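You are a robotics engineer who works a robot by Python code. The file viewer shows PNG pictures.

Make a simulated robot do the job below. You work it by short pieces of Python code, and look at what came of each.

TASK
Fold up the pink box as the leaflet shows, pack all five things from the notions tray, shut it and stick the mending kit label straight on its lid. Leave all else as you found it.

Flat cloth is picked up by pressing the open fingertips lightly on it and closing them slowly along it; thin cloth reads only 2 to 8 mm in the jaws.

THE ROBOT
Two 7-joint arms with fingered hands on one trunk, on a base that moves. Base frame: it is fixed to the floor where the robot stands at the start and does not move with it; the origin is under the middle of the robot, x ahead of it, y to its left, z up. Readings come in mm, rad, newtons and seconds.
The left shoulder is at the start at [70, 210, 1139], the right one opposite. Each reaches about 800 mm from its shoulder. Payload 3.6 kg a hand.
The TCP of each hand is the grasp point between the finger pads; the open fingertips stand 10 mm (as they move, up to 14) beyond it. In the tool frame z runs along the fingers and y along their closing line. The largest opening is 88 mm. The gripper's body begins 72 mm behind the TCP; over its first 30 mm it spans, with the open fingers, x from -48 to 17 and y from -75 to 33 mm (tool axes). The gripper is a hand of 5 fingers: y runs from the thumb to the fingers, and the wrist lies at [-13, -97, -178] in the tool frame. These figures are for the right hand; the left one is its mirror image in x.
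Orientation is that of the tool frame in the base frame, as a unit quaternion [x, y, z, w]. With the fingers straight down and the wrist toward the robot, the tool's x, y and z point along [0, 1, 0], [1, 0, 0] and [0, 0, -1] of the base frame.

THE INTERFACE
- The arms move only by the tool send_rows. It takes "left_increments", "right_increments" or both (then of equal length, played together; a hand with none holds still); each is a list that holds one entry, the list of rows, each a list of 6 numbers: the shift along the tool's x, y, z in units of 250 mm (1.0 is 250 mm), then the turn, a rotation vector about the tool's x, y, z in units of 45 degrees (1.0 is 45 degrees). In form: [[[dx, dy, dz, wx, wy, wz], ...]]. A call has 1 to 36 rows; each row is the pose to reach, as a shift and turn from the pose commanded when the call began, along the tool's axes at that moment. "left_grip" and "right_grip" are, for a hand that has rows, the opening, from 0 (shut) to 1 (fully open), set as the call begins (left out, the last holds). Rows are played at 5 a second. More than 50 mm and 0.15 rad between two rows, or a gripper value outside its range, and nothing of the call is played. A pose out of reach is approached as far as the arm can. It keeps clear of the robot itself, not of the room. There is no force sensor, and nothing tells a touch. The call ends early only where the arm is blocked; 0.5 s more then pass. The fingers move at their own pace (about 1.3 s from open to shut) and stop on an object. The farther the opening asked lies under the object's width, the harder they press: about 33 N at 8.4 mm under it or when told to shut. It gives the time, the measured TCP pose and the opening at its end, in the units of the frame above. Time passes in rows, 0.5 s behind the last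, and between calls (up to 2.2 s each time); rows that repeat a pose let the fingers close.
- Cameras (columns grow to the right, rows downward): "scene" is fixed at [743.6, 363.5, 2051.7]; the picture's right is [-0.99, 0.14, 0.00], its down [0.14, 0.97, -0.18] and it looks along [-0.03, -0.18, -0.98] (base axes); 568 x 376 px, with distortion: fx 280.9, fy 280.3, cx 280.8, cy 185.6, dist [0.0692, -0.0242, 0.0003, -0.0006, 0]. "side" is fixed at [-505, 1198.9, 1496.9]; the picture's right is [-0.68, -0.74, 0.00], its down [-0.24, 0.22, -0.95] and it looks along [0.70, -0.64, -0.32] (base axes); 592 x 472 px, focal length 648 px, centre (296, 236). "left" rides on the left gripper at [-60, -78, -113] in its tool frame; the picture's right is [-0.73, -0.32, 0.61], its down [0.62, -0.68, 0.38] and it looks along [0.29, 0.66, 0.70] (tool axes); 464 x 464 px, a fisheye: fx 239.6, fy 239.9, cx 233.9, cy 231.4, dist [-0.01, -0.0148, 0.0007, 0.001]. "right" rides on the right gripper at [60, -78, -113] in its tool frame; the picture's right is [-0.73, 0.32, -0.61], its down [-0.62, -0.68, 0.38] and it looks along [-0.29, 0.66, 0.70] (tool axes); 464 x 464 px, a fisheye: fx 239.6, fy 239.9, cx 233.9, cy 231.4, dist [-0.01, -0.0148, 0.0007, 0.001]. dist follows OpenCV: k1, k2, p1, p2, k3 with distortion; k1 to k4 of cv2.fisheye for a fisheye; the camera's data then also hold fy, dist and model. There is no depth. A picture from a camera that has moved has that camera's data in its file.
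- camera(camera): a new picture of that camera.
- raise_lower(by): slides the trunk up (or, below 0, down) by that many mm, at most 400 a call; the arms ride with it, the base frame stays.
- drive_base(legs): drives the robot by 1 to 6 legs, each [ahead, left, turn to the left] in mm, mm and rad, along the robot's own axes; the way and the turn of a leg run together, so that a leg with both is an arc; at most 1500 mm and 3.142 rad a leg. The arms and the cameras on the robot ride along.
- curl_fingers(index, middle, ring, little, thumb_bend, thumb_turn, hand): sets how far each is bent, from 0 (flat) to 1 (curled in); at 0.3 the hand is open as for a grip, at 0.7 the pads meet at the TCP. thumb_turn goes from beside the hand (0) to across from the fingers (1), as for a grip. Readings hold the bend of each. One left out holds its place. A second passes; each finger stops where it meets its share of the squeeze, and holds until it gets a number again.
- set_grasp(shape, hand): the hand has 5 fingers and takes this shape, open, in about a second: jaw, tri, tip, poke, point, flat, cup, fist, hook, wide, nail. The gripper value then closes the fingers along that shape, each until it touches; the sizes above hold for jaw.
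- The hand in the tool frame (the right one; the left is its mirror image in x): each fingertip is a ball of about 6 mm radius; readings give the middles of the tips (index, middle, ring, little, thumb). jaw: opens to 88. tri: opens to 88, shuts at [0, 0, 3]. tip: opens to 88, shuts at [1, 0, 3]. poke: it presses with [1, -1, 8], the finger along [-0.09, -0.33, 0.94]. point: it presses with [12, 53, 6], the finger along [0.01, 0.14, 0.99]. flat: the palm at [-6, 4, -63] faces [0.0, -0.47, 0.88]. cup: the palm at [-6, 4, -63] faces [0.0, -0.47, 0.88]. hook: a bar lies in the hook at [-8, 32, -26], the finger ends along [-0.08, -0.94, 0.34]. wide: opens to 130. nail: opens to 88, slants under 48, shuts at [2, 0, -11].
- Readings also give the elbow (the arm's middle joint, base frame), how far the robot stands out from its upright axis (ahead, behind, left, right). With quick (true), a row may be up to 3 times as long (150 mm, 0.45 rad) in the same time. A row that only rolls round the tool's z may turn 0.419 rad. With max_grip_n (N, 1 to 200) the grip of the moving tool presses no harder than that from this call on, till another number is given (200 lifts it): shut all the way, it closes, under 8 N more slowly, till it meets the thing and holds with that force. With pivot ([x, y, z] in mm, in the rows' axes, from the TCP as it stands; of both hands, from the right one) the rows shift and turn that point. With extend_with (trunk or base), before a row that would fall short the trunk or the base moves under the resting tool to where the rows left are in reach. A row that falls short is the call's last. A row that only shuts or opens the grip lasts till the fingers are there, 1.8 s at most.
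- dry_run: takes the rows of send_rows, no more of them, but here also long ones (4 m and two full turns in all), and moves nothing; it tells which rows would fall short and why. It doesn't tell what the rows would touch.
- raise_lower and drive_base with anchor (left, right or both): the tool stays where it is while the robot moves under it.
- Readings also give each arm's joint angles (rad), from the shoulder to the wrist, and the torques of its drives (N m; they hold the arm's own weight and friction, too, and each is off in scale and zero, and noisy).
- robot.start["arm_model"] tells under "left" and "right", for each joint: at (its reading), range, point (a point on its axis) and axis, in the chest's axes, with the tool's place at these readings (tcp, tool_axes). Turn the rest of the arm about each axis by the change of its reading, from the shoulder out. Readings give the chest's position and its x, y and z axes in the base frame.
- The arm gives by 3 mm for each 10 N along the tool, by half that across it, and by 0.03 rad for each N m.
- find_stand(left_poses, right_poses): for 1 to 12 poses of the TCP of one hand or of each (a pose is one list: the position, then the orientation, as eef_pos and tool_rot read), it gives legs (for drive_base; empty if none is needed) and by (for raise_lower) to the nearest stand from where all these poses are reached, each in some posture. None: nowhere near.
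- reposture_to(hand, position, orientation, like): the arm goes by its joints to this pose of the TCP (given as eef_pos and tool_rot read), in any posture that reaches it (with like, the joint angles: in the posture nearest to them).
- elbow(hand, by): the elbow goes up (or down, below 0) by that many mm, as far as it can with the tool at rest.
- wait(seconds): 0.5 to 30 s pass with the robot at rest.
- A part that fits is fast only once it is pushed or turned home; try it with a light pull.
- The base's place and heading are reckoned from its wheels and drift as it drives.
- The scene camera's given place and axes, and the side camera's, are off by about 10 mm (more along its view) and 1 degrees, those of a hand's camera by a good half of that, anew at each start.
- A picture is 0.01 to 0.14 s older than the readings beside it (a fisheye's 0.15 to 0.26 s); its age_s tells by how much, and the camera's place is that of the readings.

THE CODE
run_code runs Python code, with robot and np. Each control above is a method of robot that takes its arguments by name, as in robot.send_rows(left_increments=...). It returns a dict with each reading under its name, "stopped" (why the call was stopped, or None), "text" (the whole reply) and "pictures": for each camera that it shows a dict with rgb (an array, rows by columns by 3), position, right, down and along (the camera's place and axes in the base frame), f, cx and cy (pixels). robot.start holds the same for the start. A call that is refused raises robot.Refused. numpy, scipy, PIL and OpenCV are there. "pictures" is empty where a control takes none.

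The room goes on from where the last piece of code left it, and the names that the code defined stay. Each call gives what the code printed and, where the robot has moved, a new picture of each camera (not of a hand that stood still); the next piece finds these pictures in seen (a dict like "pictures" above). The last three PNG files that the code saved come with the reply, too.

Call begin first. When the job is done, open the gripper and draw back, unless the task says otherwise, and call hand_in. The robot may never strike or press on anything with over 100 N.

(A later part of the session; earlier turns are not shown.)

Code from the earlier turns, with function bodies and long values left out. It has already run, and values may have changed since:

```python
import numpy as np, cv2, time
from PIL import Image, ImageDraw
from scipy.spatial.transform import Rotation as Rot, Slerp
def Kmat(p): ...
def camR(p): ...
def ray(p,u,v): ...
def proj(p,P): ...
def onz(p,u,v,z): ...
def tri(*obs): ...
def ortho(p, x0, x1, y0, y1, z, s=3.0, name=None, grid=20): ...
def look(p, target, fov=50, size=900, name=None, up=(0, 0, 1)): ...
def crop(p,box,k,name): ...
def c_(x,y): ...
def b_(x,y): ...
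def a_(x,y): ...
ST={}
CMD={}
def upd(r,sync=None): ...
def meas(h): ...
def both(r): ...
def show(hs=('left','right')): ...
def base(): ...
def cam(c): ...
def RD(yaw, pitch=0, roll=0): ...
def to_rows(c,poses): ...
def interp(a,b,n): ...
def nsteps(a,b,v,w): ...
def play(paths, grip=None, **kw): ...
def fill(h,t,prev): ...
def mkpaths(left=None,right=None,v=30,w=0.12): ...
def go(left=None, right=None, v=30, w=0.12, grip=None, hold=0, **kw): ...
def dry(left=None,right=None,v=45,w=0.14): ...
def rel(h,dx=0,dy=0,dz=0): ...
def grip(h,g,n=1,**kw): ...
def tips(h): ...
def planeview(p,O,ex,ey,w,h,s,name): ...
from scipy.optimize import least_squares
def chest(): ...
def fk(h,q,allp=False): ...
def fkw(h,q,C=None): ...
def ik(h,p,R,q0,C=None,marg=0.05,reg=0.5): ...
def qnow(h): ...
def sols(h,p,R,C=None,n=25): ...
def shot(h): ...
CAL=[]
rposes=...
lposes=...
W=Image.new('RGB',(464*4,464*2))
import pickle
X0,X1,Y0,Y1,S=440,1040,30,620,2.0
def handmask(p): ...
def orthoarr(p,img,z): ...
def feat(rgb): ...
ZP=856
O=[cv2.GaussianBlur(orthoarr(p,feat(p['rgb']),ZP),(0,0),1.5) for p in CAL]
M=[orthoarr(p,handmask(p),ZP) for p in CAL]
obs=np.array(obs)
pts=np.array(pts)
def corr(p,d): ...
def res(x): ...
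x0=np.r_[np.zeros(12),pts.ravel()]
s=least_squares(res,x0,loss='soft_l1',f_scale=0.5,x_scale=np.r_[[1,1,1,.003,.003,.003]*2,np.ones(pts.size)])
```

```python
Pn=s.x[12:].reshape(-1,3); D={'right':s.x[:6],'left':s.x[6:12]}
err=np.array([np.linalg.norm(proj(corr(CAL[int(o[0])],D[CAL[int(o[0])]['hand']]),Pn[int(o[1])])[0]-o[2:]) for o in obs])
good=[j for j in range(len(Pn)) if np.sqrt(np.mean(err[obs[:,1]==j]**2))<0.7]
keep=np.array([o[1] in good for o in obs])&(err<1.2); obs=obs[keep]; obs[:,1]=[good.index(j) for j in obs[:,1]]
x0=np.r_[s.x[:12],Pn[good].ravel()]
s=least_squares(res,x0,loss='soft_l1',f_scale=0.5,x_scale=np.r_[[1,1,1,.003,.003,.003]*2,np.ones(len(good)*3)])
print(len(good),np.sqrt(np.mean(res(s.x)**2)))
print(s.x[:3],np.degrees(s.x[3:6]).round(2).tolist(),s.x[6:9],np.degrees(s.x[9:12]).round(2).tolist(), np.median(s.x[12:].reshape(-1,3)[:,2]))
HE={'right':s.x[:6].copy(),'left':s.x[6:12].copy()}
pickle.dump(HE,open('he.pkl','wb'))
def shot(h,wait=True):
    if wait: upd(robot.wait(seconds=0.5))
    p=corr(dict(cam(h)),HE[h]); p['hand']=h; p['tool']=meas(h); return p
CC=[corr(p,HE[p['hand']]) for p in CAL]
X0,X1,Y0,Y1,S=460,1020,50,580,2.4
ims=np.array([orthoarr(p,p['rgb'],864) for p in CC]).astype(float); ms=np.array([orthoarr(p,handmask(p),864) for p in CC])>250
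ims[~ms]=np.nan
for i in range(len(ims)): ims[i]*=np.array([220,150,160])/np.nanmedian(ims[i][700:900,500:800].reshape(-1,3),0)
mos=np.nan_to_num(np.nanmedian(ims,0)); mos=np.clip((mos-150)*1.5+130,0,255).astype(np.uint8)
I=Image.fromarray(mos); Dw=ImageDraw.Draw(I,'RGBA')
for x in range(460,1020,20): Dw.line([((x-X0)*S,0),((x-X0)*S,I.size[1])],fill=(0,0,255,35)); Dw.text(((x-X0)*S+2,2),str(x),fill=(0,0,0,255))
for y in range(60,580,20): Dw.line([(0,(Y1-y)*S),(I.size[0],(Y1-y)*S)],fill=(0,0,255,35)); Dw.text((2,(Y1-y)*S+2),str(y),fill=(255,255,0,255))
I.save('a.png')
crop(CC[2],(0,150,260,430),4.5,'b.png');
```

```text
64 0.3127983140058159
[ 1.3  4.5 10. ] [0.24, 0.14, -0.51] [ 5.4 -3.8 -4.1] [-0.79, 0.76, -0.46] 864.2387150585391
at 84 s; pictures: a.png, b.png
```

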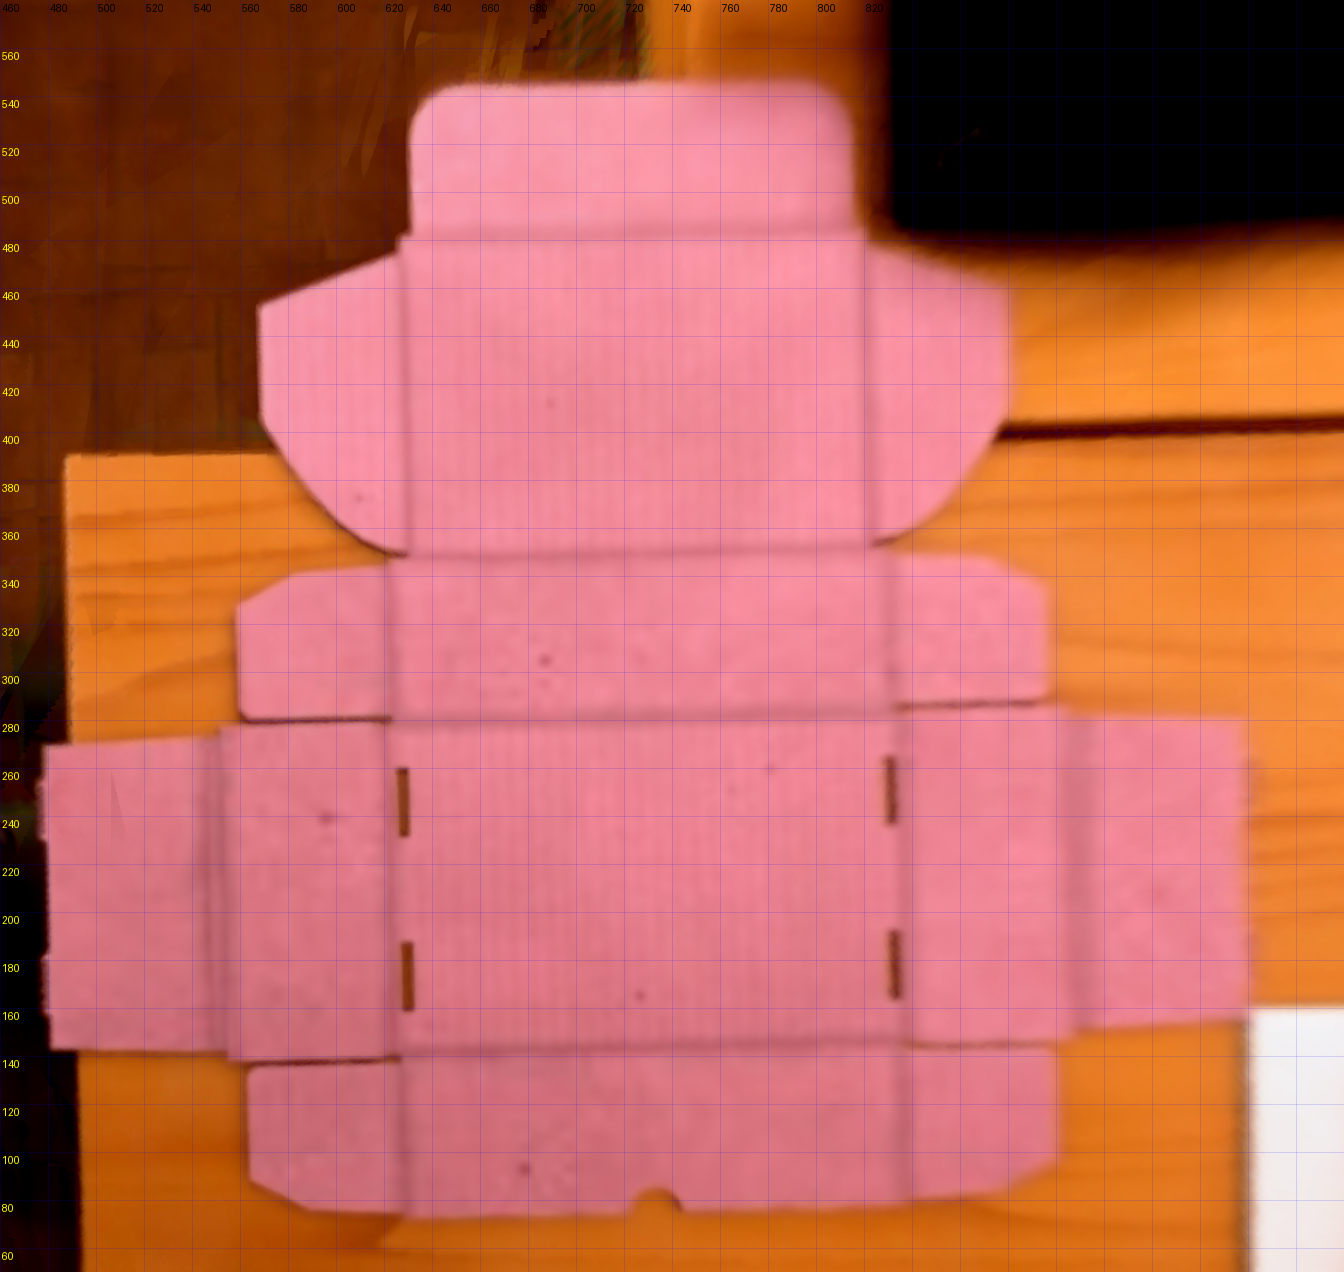

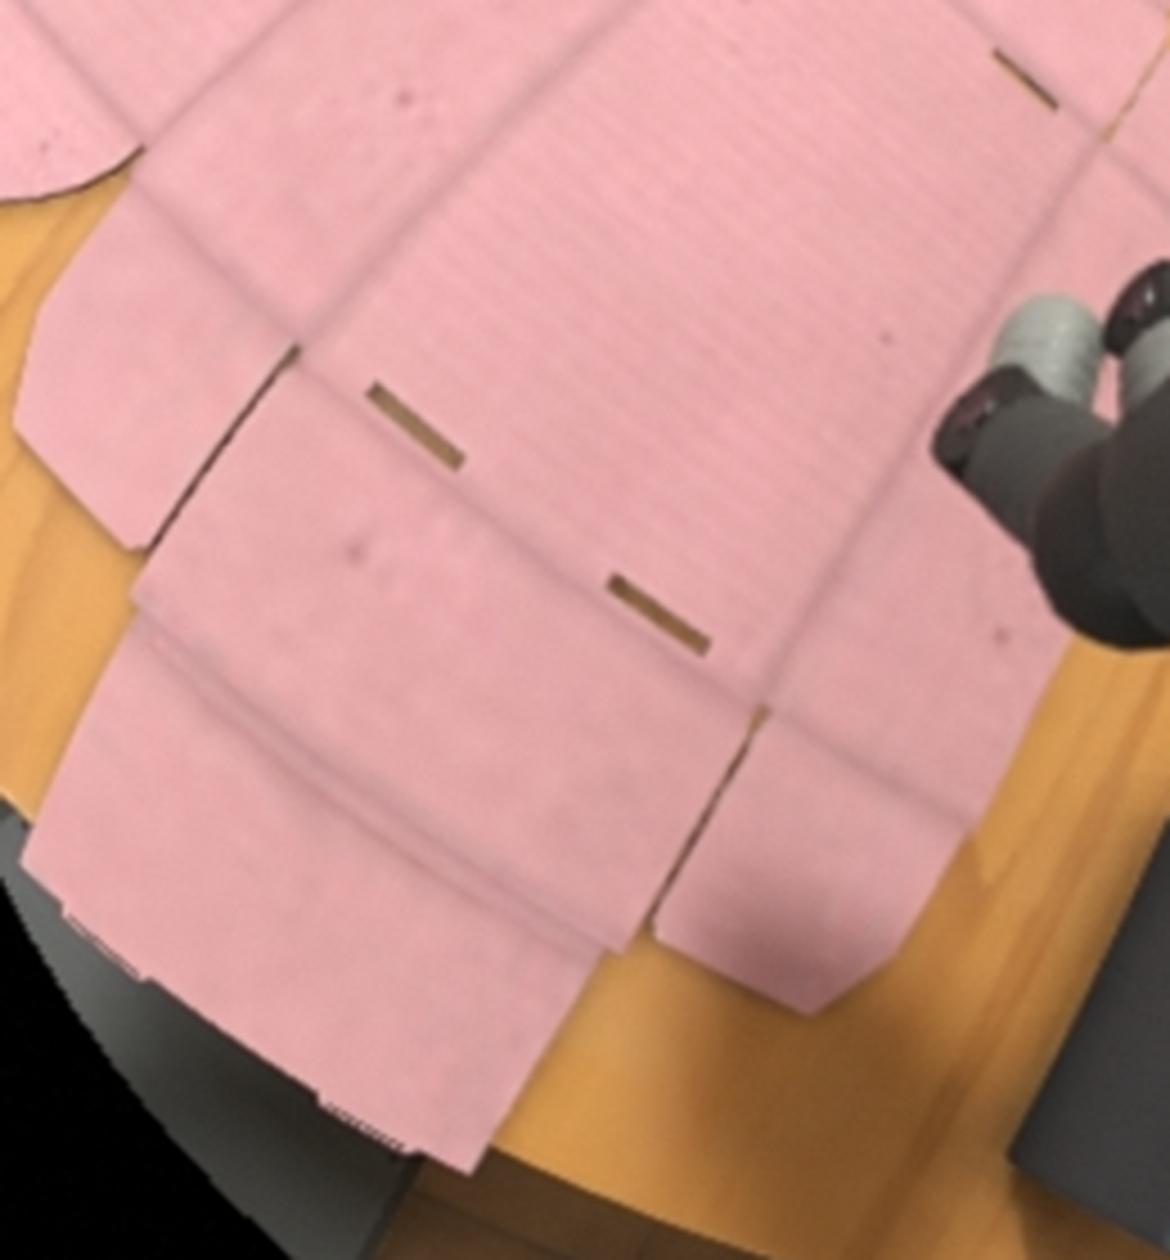

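```python
go(left=[([680,380,1080],RD(-40,25))],right=[([660,130,1100],RD(0,0))])
ims=[]
for shp,g in (('nail',0.5),('nail',0.25),('jaw',1),('jaw',0.0),('point',None),('poke',None),('flat',None),('hook',None)):
    upd(robot.set_grasp(shape=shp,hand='right'))
    if g is not None: grip('right',g,n=6)
    p=shot('left'); v=look(p,meas('right')[0]+[-15,0,55],fov=48,size=480)
    I=Image.fromarray(v['rgb']); Dw=ImageDraw.Draw(I)
    for u in proj(v,tips('right')): Dw.ellipse([u[0]-2,u[1]-2,u[0]+2,u[1]+2],fill=(255,0,0))
    Dw.text((5,5),f'{shp} {g}',fill=(255,255,0)); ims.append(I)
    print(shp,g,ST['right_grip_width'],ST['right_bend'],ST['right_fingertips'])
W=Image.new('RGB',(480*4,480*2))
for i,I in enumerate(ims): W.paste(I,(480*(i%4),480*(i//4)))
W.save('a.png')
```

```text
nail 0.5 44.1 [0.57, 0.93, 0.95, 0.96, 0.38, 1.0] [[1.2, 27.5, -10.7], [-8.5, -3.5, -38.1], [-21.1, -5.9, -45.8], [-31.1, -7.5, -51.9], [-0.3, -28.6, -11.6]]
nail 0.25 22.4 [0.71, 0.93, 0.95, 0.96, 0.5, 1.0] [[1.6, 16.6, -10.4], [-8.5, -3.5, -38.1], [-21.1, -5.9, -45.8], [-29.4, -7.5, -51.6], [1.4, -16.2, -12.6]]
jaw 1 81.9 [0.32, 0.3, 0.3, 0.31, 0.34, 0.97] [[4.9, 46.6, 3.0], [-9.4, 49.9, 4.4], [-23.0, 50.8, 0.6], [-36.2, 46.3, -15.6], [-0.1, -49.7, 1.4]]
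jaw 0.0 0.0 [0.72, 0.73, 0.71, 0.71, 0.71, 1.0] [[6.3, -0.2, 0.9], [-8.7, -1.9, 1.0], [-22.7, 3.5, 0.4], [-36.6, 3.3, -9.7], [-0.3, 11.9, -3.8]]
point None 80.7 [0.29, 1.0, 1.0, 1.0, 1.0, 0.87] [[10.5, 53.5, 0.8], [-8.7, -5.9, -47.6], [-21.3, -9.1, -52.5], [-31.2, -7.8, -56.7], [15.1, 25.4, -23.3]]
poke None 0.2 [0.71, 0.93, 0.95, 0.96, 1.0, 1.0] [[2.6, 0.9, 3.6], [-8.5, -2.7, -40.2], [-20.6, -5.6, -45.6], [-32.2, -7.0, -52.1], [5.1, -3.2, -33.4]]
flat None 0.2 [0.0, 0.01, 0.0, 0.02, 0.32, 0.0] [[9.8, 81.0, -20.1], [-9.0, 88.6, -16.1], [-26.3, 80.1, -18.0], [-46.1, 61.9, -28.2], [34.0, 47.5, -40.5]]
hook None 40.0 [0.59, 0.52, 0.58, 0.67, 0.33, 0.14] [[6.9, 28.5, -14.0], [-9.1, 31.0, -7.7], [-24.0, 26.4, -13.1], [-38.8, 18.0, -25.3], [41.9, 40.2, -35.0]]
at 113 s; pictures: scene, right, left, side, a.png
```

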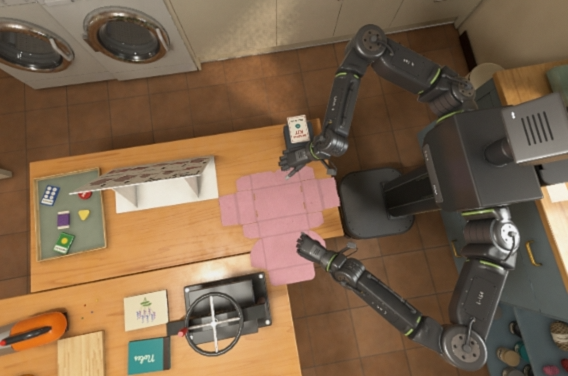

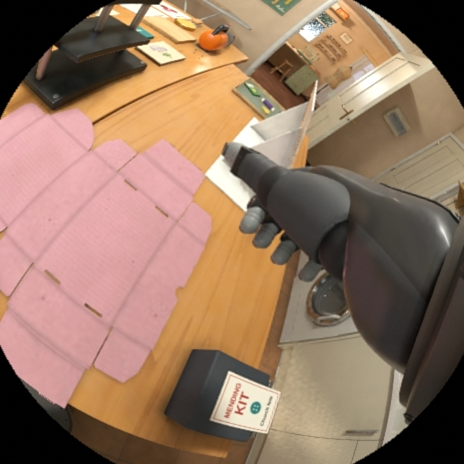

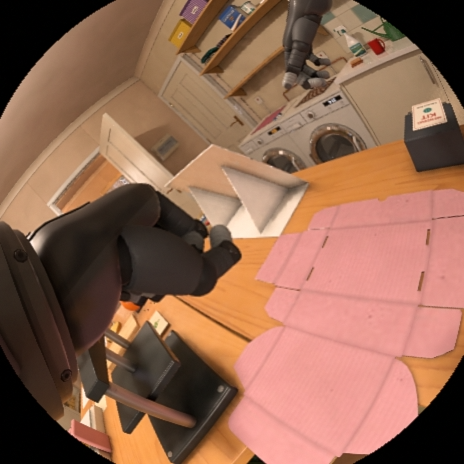

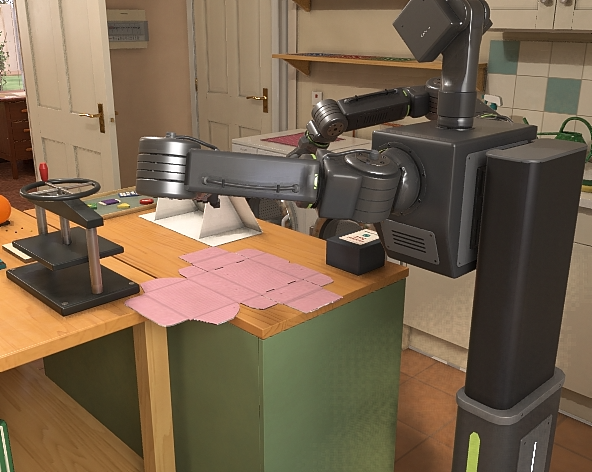

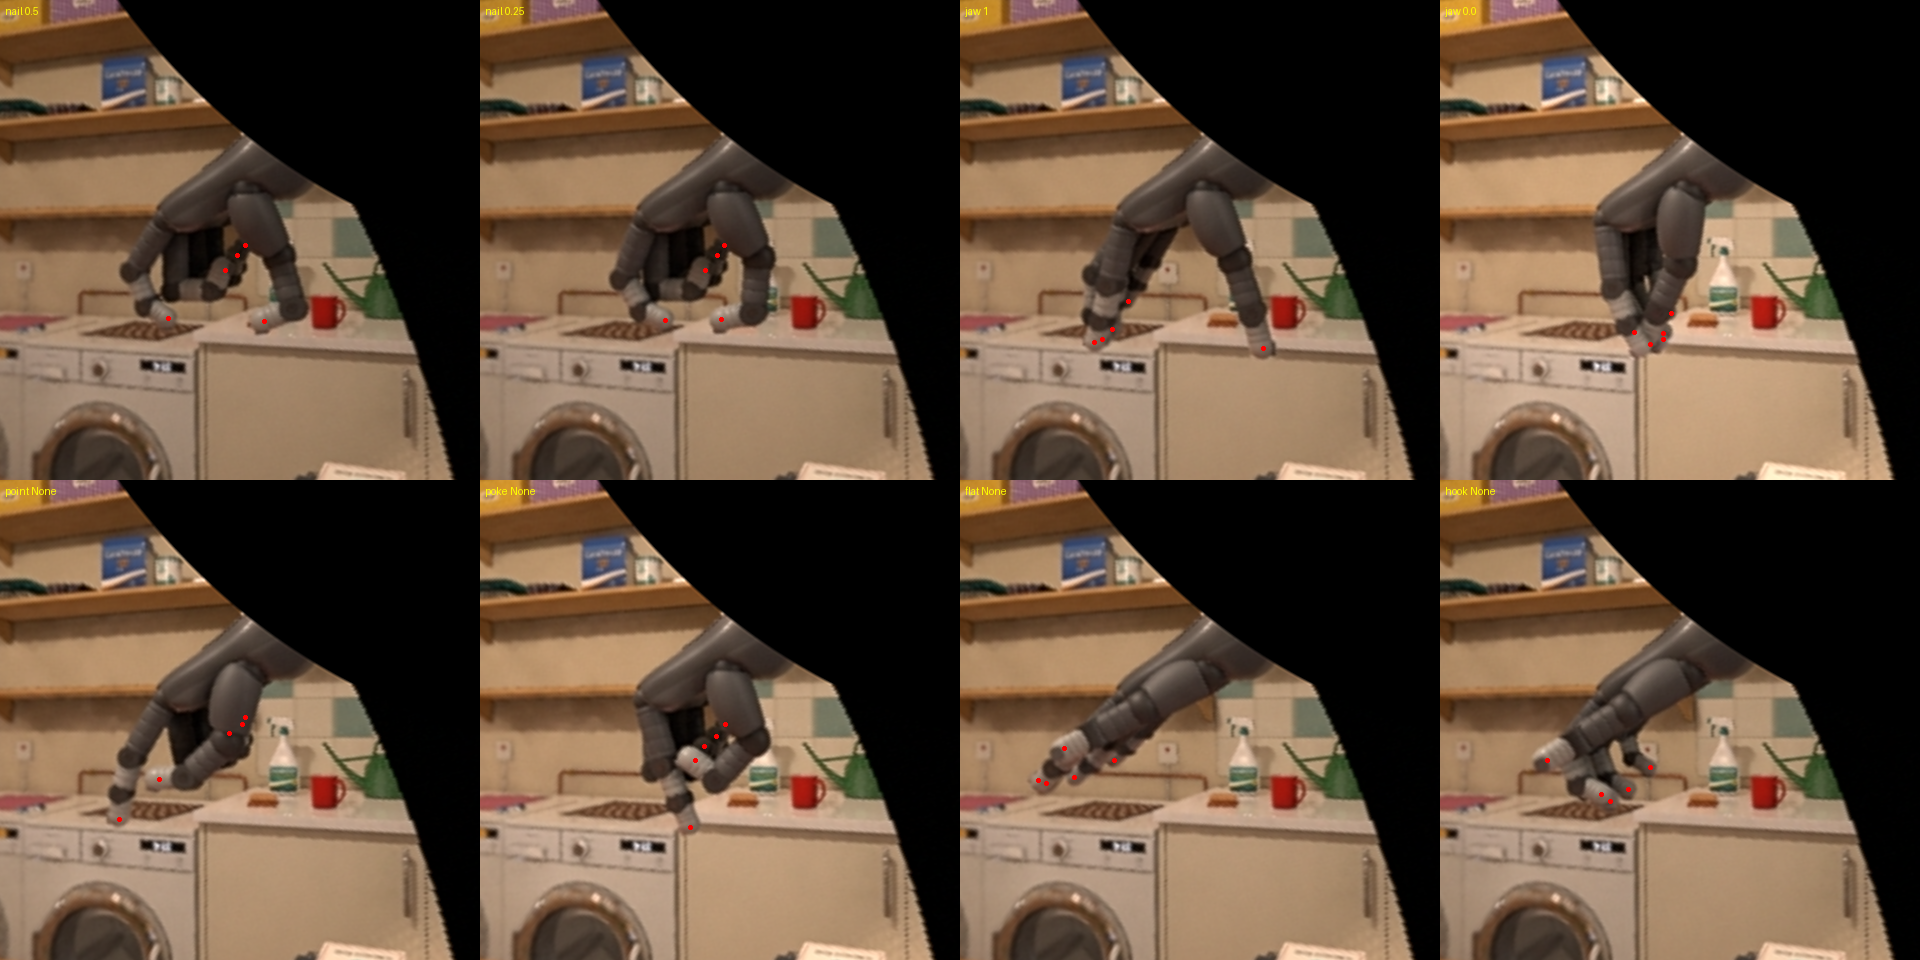

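```python
upd(robot.set_grasp(shape='jaw',hand='left')); upd(robot.set_grasp(shape='nail',hand='right')); grip('right',0.5,n=5)
go(right=[([720,0,1060],RD(70,0))])
go(left=[([735,240,960],RD(-10,0)),[735,240,886]],v=25)
upd(robot.wait(seconds=0.5))
for z in (882,879,877,875,873,871):
    go(left=[[735,240,z]]); print(z,meas('left')[0],'tips z',tips('left')[:,2],np.array(ST['left_joint torques']),ST['left_bend'])
print(tips('left'))
```

```text
882 [734.8 238.5 882.8] tips z [880.6 879.8 883.2 899.  882.1] [16.3 -0.8  5.2 -0.7 -0.4  0.1  0.1] [0.31, 0.3, 0.3, 0.3, 0.34, 0.97]
879 [735.3 240.  878.5] tips z [876.4 875.6 879.  894.8 877.7] [16.3 -0.7  5.1 -0.7 -0.4  0.1  0.1] [0.31, 0.3, 0.3, 0.3, 0.34, 0.97]
877 [736.  238.6 876.1] tips z [874.  873.2 876.6 892.4 875.3] [16.4  0.1  5.2 -0.6 -0.4  0.1  0.1] [0.31, 0.3, 0.3, 0.3, 0.34, 0.97]
875 [736.1 238.2 874.9] tips z [872.8 872.  875.4 891.2 874.1] [16.3 -0.7  5.2 -0.6 -0.5  0.1  0.1] [0.31, 0.3, 0.3, 0.3, 0.34, 0.97]
873 [736.1 238.  874. ] tips z [871.9 871.1 874.5 890.3 873.2] [16.4  0.2  5.2 -0.6 -0.4  0.1  0.1] [0.31, 0.3, 0.3, 0.3, 0.34, 0.97]
871 [735.6 238.5 873.5] tips z [871.4 871.1 874.  889.8 872.7] [15.9 -0.7  5.  -0.4 -0.3  0.   0.1] [0.31, 0.3, 0.3, 0.3, 0.34, 0.97]
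[[783.2 225.2 871.4]
 [785.9 239.8 871.1]
 [788.3 252.2 874. ]
 [789.  266.8 889.8]
 [686.8 246.9 872.7]]
at 127 s; pictures: scene, right, left, side
```

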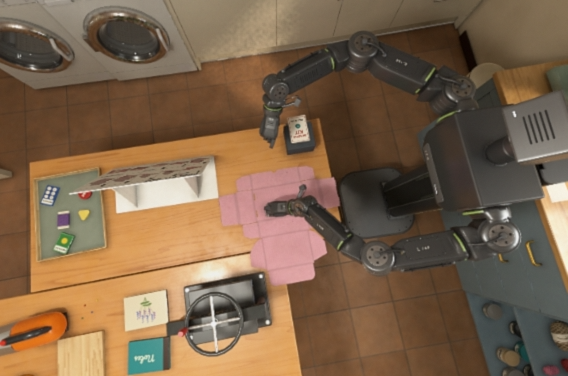

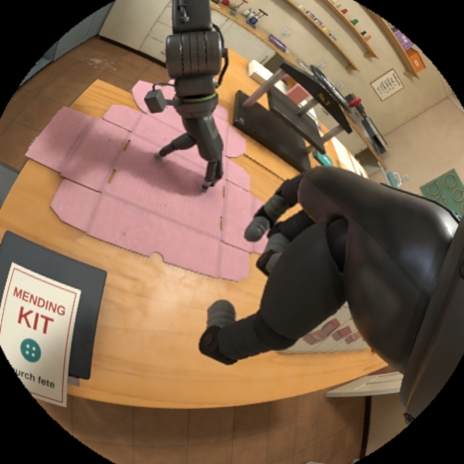

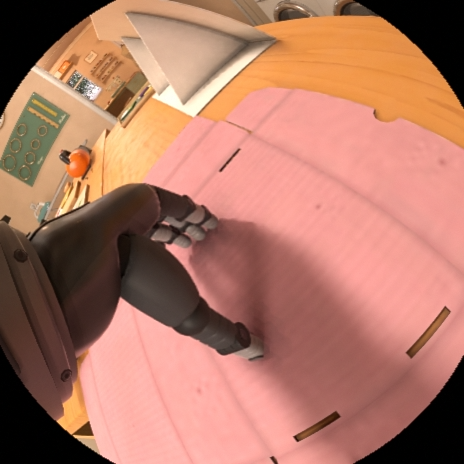

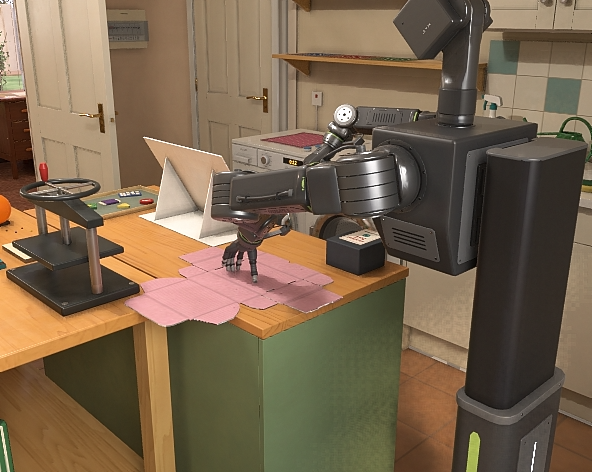

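```python
go(left=[[735,240,869]])
upd(robot.curl_fingers(hand='right',index=0.95)); print(ST['right_fingertips'],ST['right_bend'])
def tcp_for(h,i,P,R):
    return (np.array(P,float)-R.apply(np.array(ST[h+'_fingertips'][i])),R)
Rn=RD(85,0)
d=dry(right=[tcp_for('right',4,[780,55,940],Rn),tcp_for('right',4,[780,55,880],Rn)])
```

```text
[[4.0, -8.3, -31.5], [-7.0, -2.1, -40.1], [-21.6, -5.8, -47.3], [-29.7, -6.8, -52.3], [-0.3, -29.4, -10.8]] [0.88, 0.93, 0.95, 0.96, 0.38, 1.0]
right hand would fall short: row 3, 4, 5, 6 (row 3: the arm is stretched; short by 3.0 mm and 0.0 rad; no clear posture reaches the last pose from here; it does with the base 100.0 mm ahead and 0.0 to the left; with extend_with the robot looks for a place from which the rows are in reach)
right fingertips at the last pose, as now bent (base frame): [[777.0, 74.0, 908.0], [788.0, 80.0, 910.0], [802.0, 76.0, 917.0], [811.0, 74.0, 922.0], [779.0, 54.0, 881.0]]
at 132 s; pictures: scene, right, side
```

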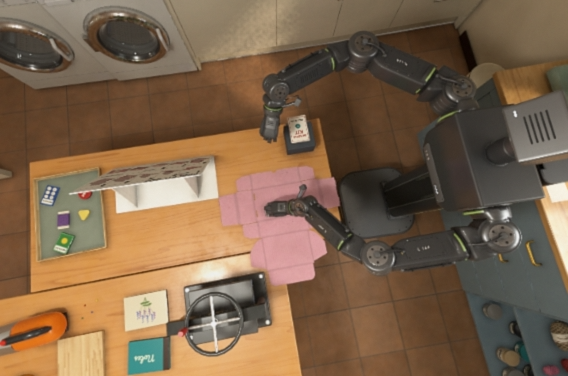

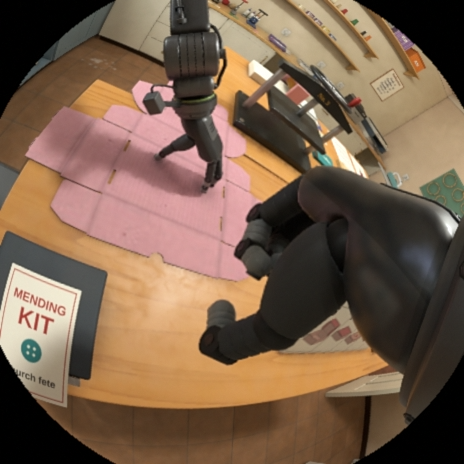

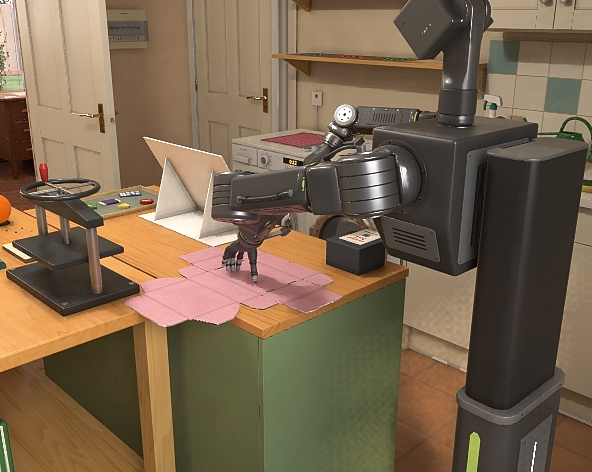

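```python
lib5 = r'''
ZT=864.0
def Tm(R=np.eye(3),t=(0,0,0)):
    T=np.eye(4); T[:3,:3]=R; T[:3,3]=t; return T
def hinge(p,axis,deg):
    R=Rot.from_rotvec(np.array(axis,float)*np.radians(deg)).as_matrix(); p=np.array([p[0],p[1],0.]); return Tm(R,p-R@p)
PAN={}  # name: parent, hinge point, axis, polygon (flat coordinates)
PAN['base']=(None,None,None,[(-106,-68),(106,-68),(106,68),(-106,68)])
PAN['fw']=('base',(0,-68),(-1,0,0),[(-104.5,-68),(-104.5,-137.3),(-10,-137.3),(-7,-130),(0,-127),(7,-130),(10,-137.3),(104.5,-137.3),(104.5,-68)])
PAN['bw']=('base',(0,68),(1,0,0),[(-104.5,68),(-104.5,138.3),(104.5,138.3),(104.5,68)])
PAN['lid']=('bw',(0,138.3),(1,0,0),[(-97,138.3),(-97,271.3),(97,271.3),(97,138.3)])
PAN['tuck']=('lid',(0,271.3),(1,0,0),[(-92.5,271.3),(-92.5,314),(-86.5,328),(-72.5,334),(72.5,334),(86.5,328),(92.5,314),(92.5,271.3)])
for sg,n in ((-1,'N'),(1,'F')):
    m=lambda L:[(sg*a,b) for a,b in L]; ax=(0,-sg,0)
    PAN['ef'+n]=('fw',(sg*104.5,0),ax,m([(104.5,-71.5),(169.3,-71.5),(169.3,-119),(145,-133),(104.5,-135.5)]))
    PAN['eb'+n]=('bw',(sg*104.5,0),ax,m([(104.5,71.5),(169.3,71.5),(169.3,119),(145,133),(104.5,135.5)]))
    PAN['s'+n]=('base',(sg*106,0),ax,m([(106,-69.5),(176.5,-69.5),(176.5,69.5),(106,69.5)]))
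    PAN['p'+n]=('s'+n,(sg*176.5,0),ax,m([(176.5,-66.5),(183.2,-66.5),(183.2,66.5),(176.5,66.5)]))
    PAN['i'+n]=('p'+n,(sg*183.2,0),ax,m([(183.2,-66.5),(251,-63.5),(251,63.5),(183.2,66.5)]))
    PAN['d'+n]=('lid',(sg*97,0),ax,m([(97,139),(112,144),(128,156),(143,175),(157,198),(157,245),(97,266)]))
BOX=dict(x=730.6,y=212.0,th=1.4,z=ZT)
def frames(B):
    T0=Tm(Rot.from_euler('xyz',[B.get('rx',0),B.get('ry',0),B['th']],degrees=True).as_matrix(),(B['x'],B['y'],B['z'])); F={}
    for k,(par,p,ax,poly) in PAN.items(): F[k]=T0 if par is None else F[par]@hinge(p,ax,B.get(k,0))
    return F
def ppt(B,k,u,v,w=0): return (frames(B)[k]@np.array([u,v,w,1.]))[:3]
def bp(u,v,w=0,B=None): return ppt(B or BOX,'base',u,v,w)
def polys(B):
    F=frames(B); out={k:np.array([(F[k]@np.array([a,b,0,1.]))[:3] for a,b in PAN[k][3]]) for k in PAN}
    for i,(a,b) in enumerate(((-1,-1),(-1,1),(1,-1),(1,1))):
        out['slot%d'%i]=np.array([(F['base']@np.array([a*101.5+c*2.2,b*36.4+d*14,0,1.]))[:3] for c,d in ((-1,-1),(1,-1),(1,1),(-1,1))])
    return out
def overlay(p,B=None,k=2,name=None,only=None,extra=None,col=(0,90,255)):
    B=B or BOX; I=Image.fromarray(p['rgb']); I=I.resize((int(I.size[0]*k),int(I.size[1]*k)),Image.BICUBIC); D=ImageDraw.Draw(I)
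    for n,P in polys(B).items():
        if only and n not in only: continue
        Q=np.vstack([np.linspace(P[i],P[(i+1)%len(P)],8) for i in range(len(P))])
        if ((Q-p['position'])@p['along']).min()<(5 if p.get('model')!='fisheye' else -30): continue
        D.line([tuple((u+.5)*k) for u in proj(p,Q)],fill=col,width=1)
    if extra is not None:
        for u in (proj(p,extra)+.5)*k: D.ellipse([u[0]-3,u[1]-3,u[0]+3,u[1]+3],outline=(255,255,0))
    if name: I.save(name)
    return I
def tile(ims,name,cols=None):
    ims=[Image.fromarray(i) if isinstance(i,np.ndarray) else i for i in ims]; cols=cols or len(ims)
    w=max(i.size[0] for i in ims); h=max(i.size[1] for i in ims); W=Image.new('RGB',(w*cols,h*int(np.ceil(len(ims)/cols))))
    for j,i in enumerate(ims): W.paste(i,(w*(j%cols),h*(j//cols)))
    W.save(name)
def fit(B,free,obs,verbose=True):
    # obs: (picture,u,v,panel,pu,pv)
    def f(x):
        b=dict(B); b.update(zip(free,x)); F=frames(b)
        return np.concatenate([proj(p,(F[k]@np.array([a,c,0,1.]))[:3])[0]-(u,v) for p,u,v,k,a,c in obs])
    s=least_squares(f,[B.get(k,0) for k in free]); b=dict(B); b.update({k:round(float(x),1) for k,x in zip(free,s.x)})
    if verbose: print({k:b[k] for k in free},'res',s.fun.round(1))
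    return b
def tcp_for(h,i,P,R):
    return (np.array(P,float)-R.apply(np.array(ST[h+'_fingertips'][i])),R)
'''
open('lib5.py','w').write(lib5); exec(lib5)
go(left=[rel('left',0,0,30),([640,340,1020],RD(-25,0))],right=[([640,70,1040],RD(30,0))])
r=both(robot.drive_base(legs=[[80,0,0]])); base()
r=both(robot.raise_lower(by=-50)); base()
pl=shot('left'); pr=shot('right')
tile([overlay(pl),overlay(pr)],'a.png')
```

```text
t 138.6 base [185.2, 231.1, 0.002] chest [182.7, 229.4, 1260.2] out [607.0, 267.0, 474.0, 512.0] trunk [-795.0, 145.0]
t 139.9 base [185.2, 231.1, 0.002] chest [183.3, 229.4, 1211.6] out [608.0, 267.0, 474.0, 511.0] trunk [-745.0, 195.0]
at 141 s; pictures: scene, right, left, side, a.png
```

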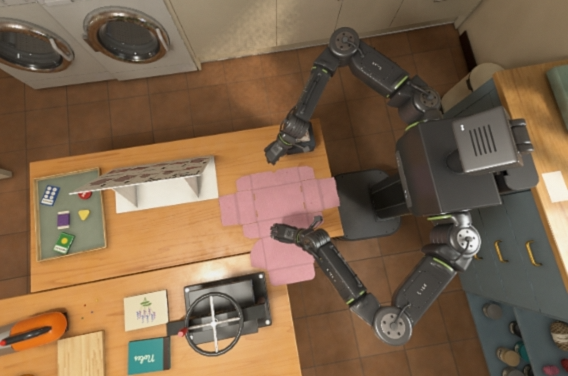

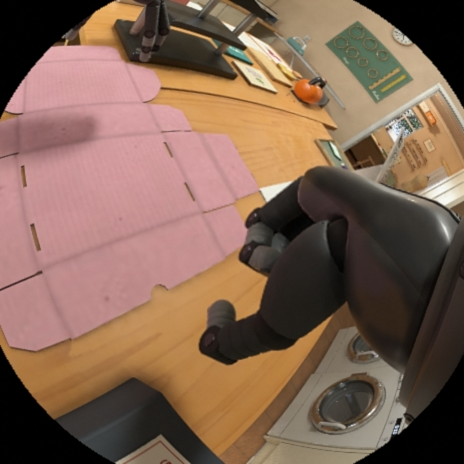

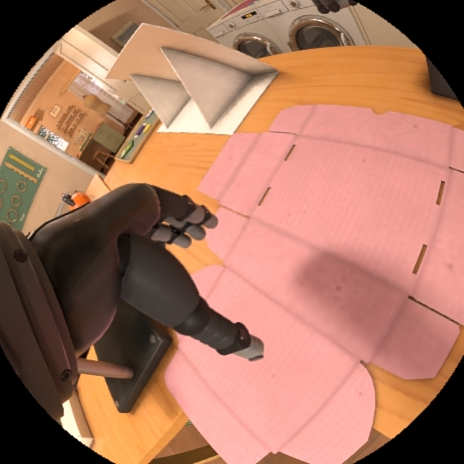

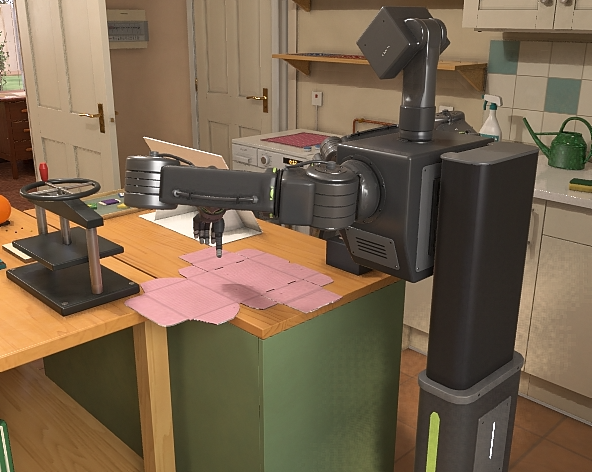

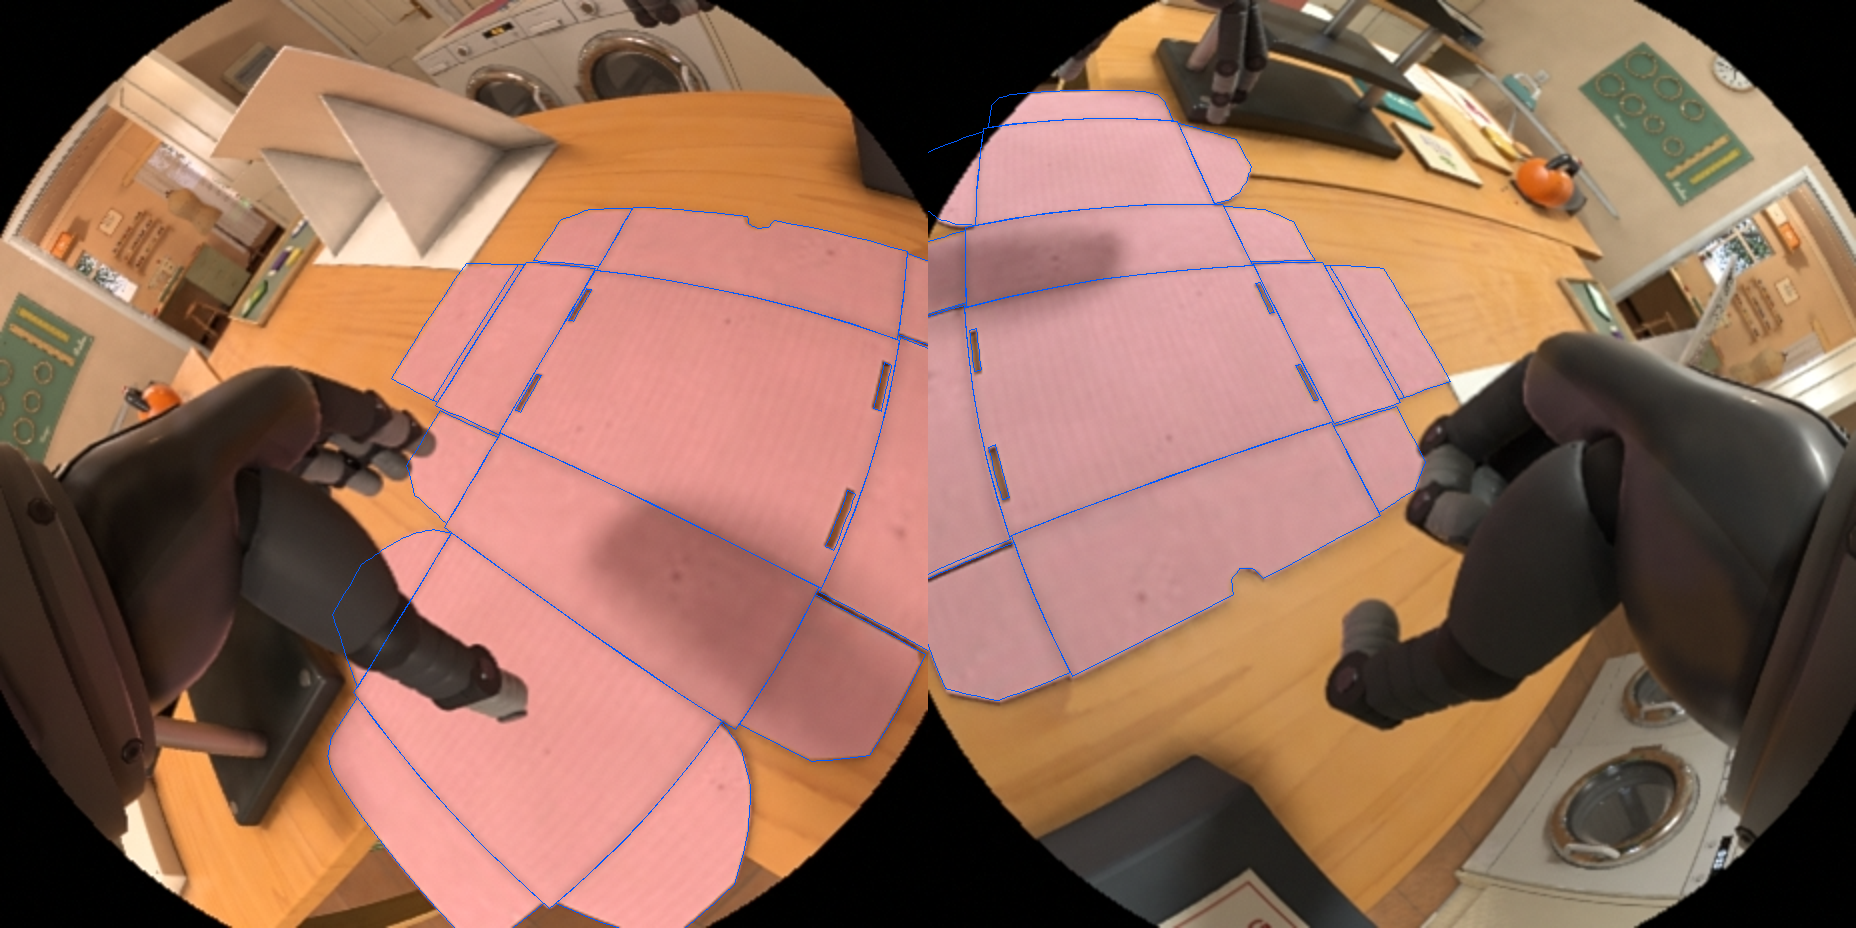

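```python
Rn=RD(88,0)
go(left=[([720,250,950],RD(-15,0)),[720,250,885]],right=[tcp_for('right',4,[785,55,990],Rn),tcp_for('right',4,[785,55,900],Rn)],v=25)
go(left=[[720,250,869.5]],right=[tcp_for('right',4,[785,55,880],Rn)],v=8); show()
for z in (877,875,873,871,869,867):
    go(right=[tcp_for('right',4,[785,55,z],Rn)]); print(z,meas('right')[0]-CMD['right'][0],tips('right')[4],np.array(ST['right_joint torques']),ST['right_fingertips'][4])
    if meas('right')[0][2]-CMD['right'][0][2]>2.2: break
p=shot('left'); look(p,tips('right')[4],fov=35,size=800,name='a.png');
```

```text
left pos [718.  248.4 872.3] err [-2.  -1.6  2.8] rot err deg [ 0.  -0.6  0.2] w 79.5 q [1.41, 0.43, -1.89, 1.71, 0.66, -1.0, 1.41] elb [534.4, 542.6, 1158.0]
right pos [785.6  83.4 868.3] err [-0.1 -1.  -0.9] rot err deg [ 0.2 -0.   0.2] w 20.7 q [1.26, 0.48, -1.53, 0.87, 2.09, -1.11, -1.38] elb [525.4, -97.4, 1122.9]
877 [-0.  -1.4 -0.8] [785.1  53.6 876.1] [16.3  0.2  4.2  0.1  0.4 -0.  -0.1] [-0.3, -29.4, -10.8]
875 [-1.1 -0.4 -0.9] [784.   54.6 874. ] [16.6  0.7  4.   0.3  0.4 -0.1  0. ] [-0.3, -29.4, -10.8]
873 [-0.  -0.6 -2.8] [785.1  54.4 870.1] [16.9  0.6  3.9  0.2  0.3  0.1 -0. ] [-0.3, -29.4, -10.8]
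871 [ 1.1 -0.7 -1.5] [786.2  54.3 869.4] [16.8  0.8  4.   0.1  0.4 -0.1 -0. ] [-0.3, -29.4, -10.8]
869 [-0.  -0.4 -1.7] [785.1  54.6 867.2] [16.8  0.3  3.8  0.1  0.3  0.1 -0.1] [-0.3, -29.4, -10.8]
867 [ 0.8 -0.4  0.8] [785.9  54.6 867.7] [16.2  0.6  3.8  0.4  0.3  0.1 -0.1] [-0.3, -29.4, -10.8]
at 153 s; pictures: scene, right, left, side, a.png
```

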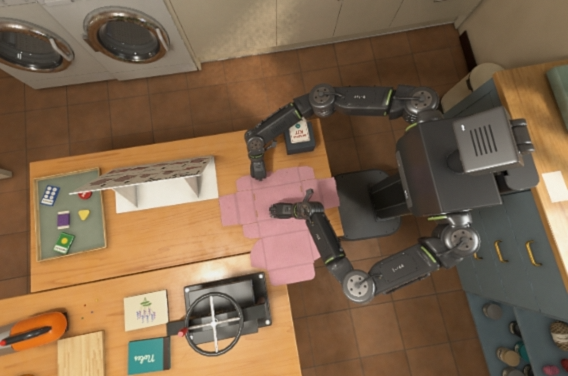

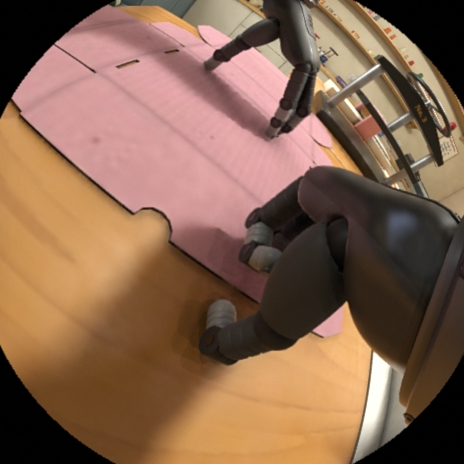

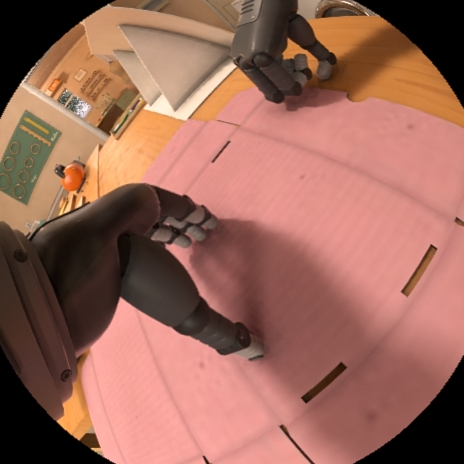

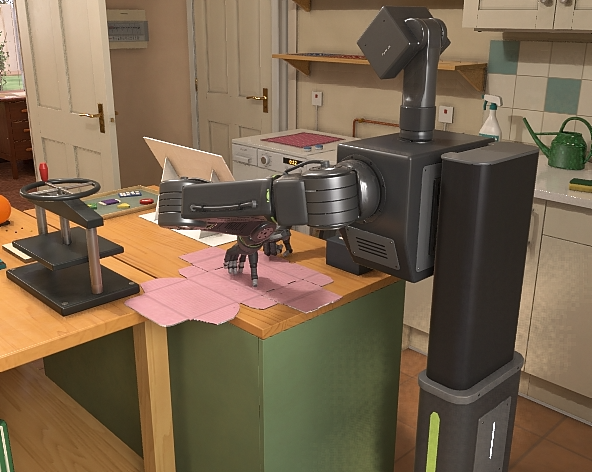

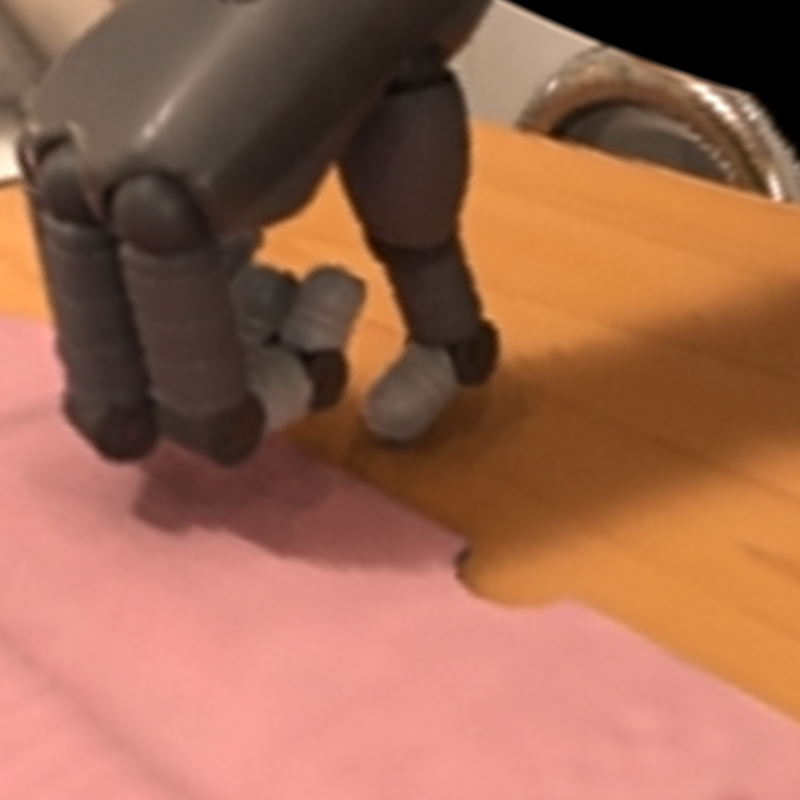

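```python
def thumb(P,R=None,h='right'): return tcp_for(h,4,P,R or CMD[h][1])
ims=[]
for y in (62,68,72,76):
    go(right=[thumb([785,y,865.5])],v=3); print(y,meas('right')[0]-CMD['right'][0],tips('right')[4],np.array(ST['right_joint torques']),ST['right_fingertips'][4],meas('left')[0])
    p=shot('right',False); ims.append(look(p,[785,75,866],fov=45,size=480)['rgb'])
    p=shot('left',False); ims.append(look(p,[785,75,866],fov=25,size=480)['rgb'])
tile(ims[::2]+ims[1::2],'a.png',4)
```

```text
62 [-0.  -2.   1.2] [785.1  60.  866.8] [14.3 -0.2  2.7  0.7  0.3  0.1 -0.1] [-0.3, -29.4, -10.8] [718.9 248.8 871.8]
68 [ 1.6 -0.9  1.1] [786.7  67.1 866.7] [14.  -1.   2.7  0.9  0.3  0.2  0. ] [-0.3, -29.4, -10.8] [719.1 248.8 871.5]
72 [ 1.2 -1.2  0.9] [786.2  70.8 866.5] [13.8 -1.7  2.9  0.7  0.4  0.1  0. ] [-0.3, -29.4, -10.8] [719.2 248.7 871.6]
76 [ 1.  -3.9  0.6] [785.4  71.6 866.1] [13.5 -4.1  3.   1.7  0.8  0.3  0.1] [0.3, -30.0, -10.7] [717.4 249.5 872. ]
at 159 s; pictures: scene, right, side, a.png
```

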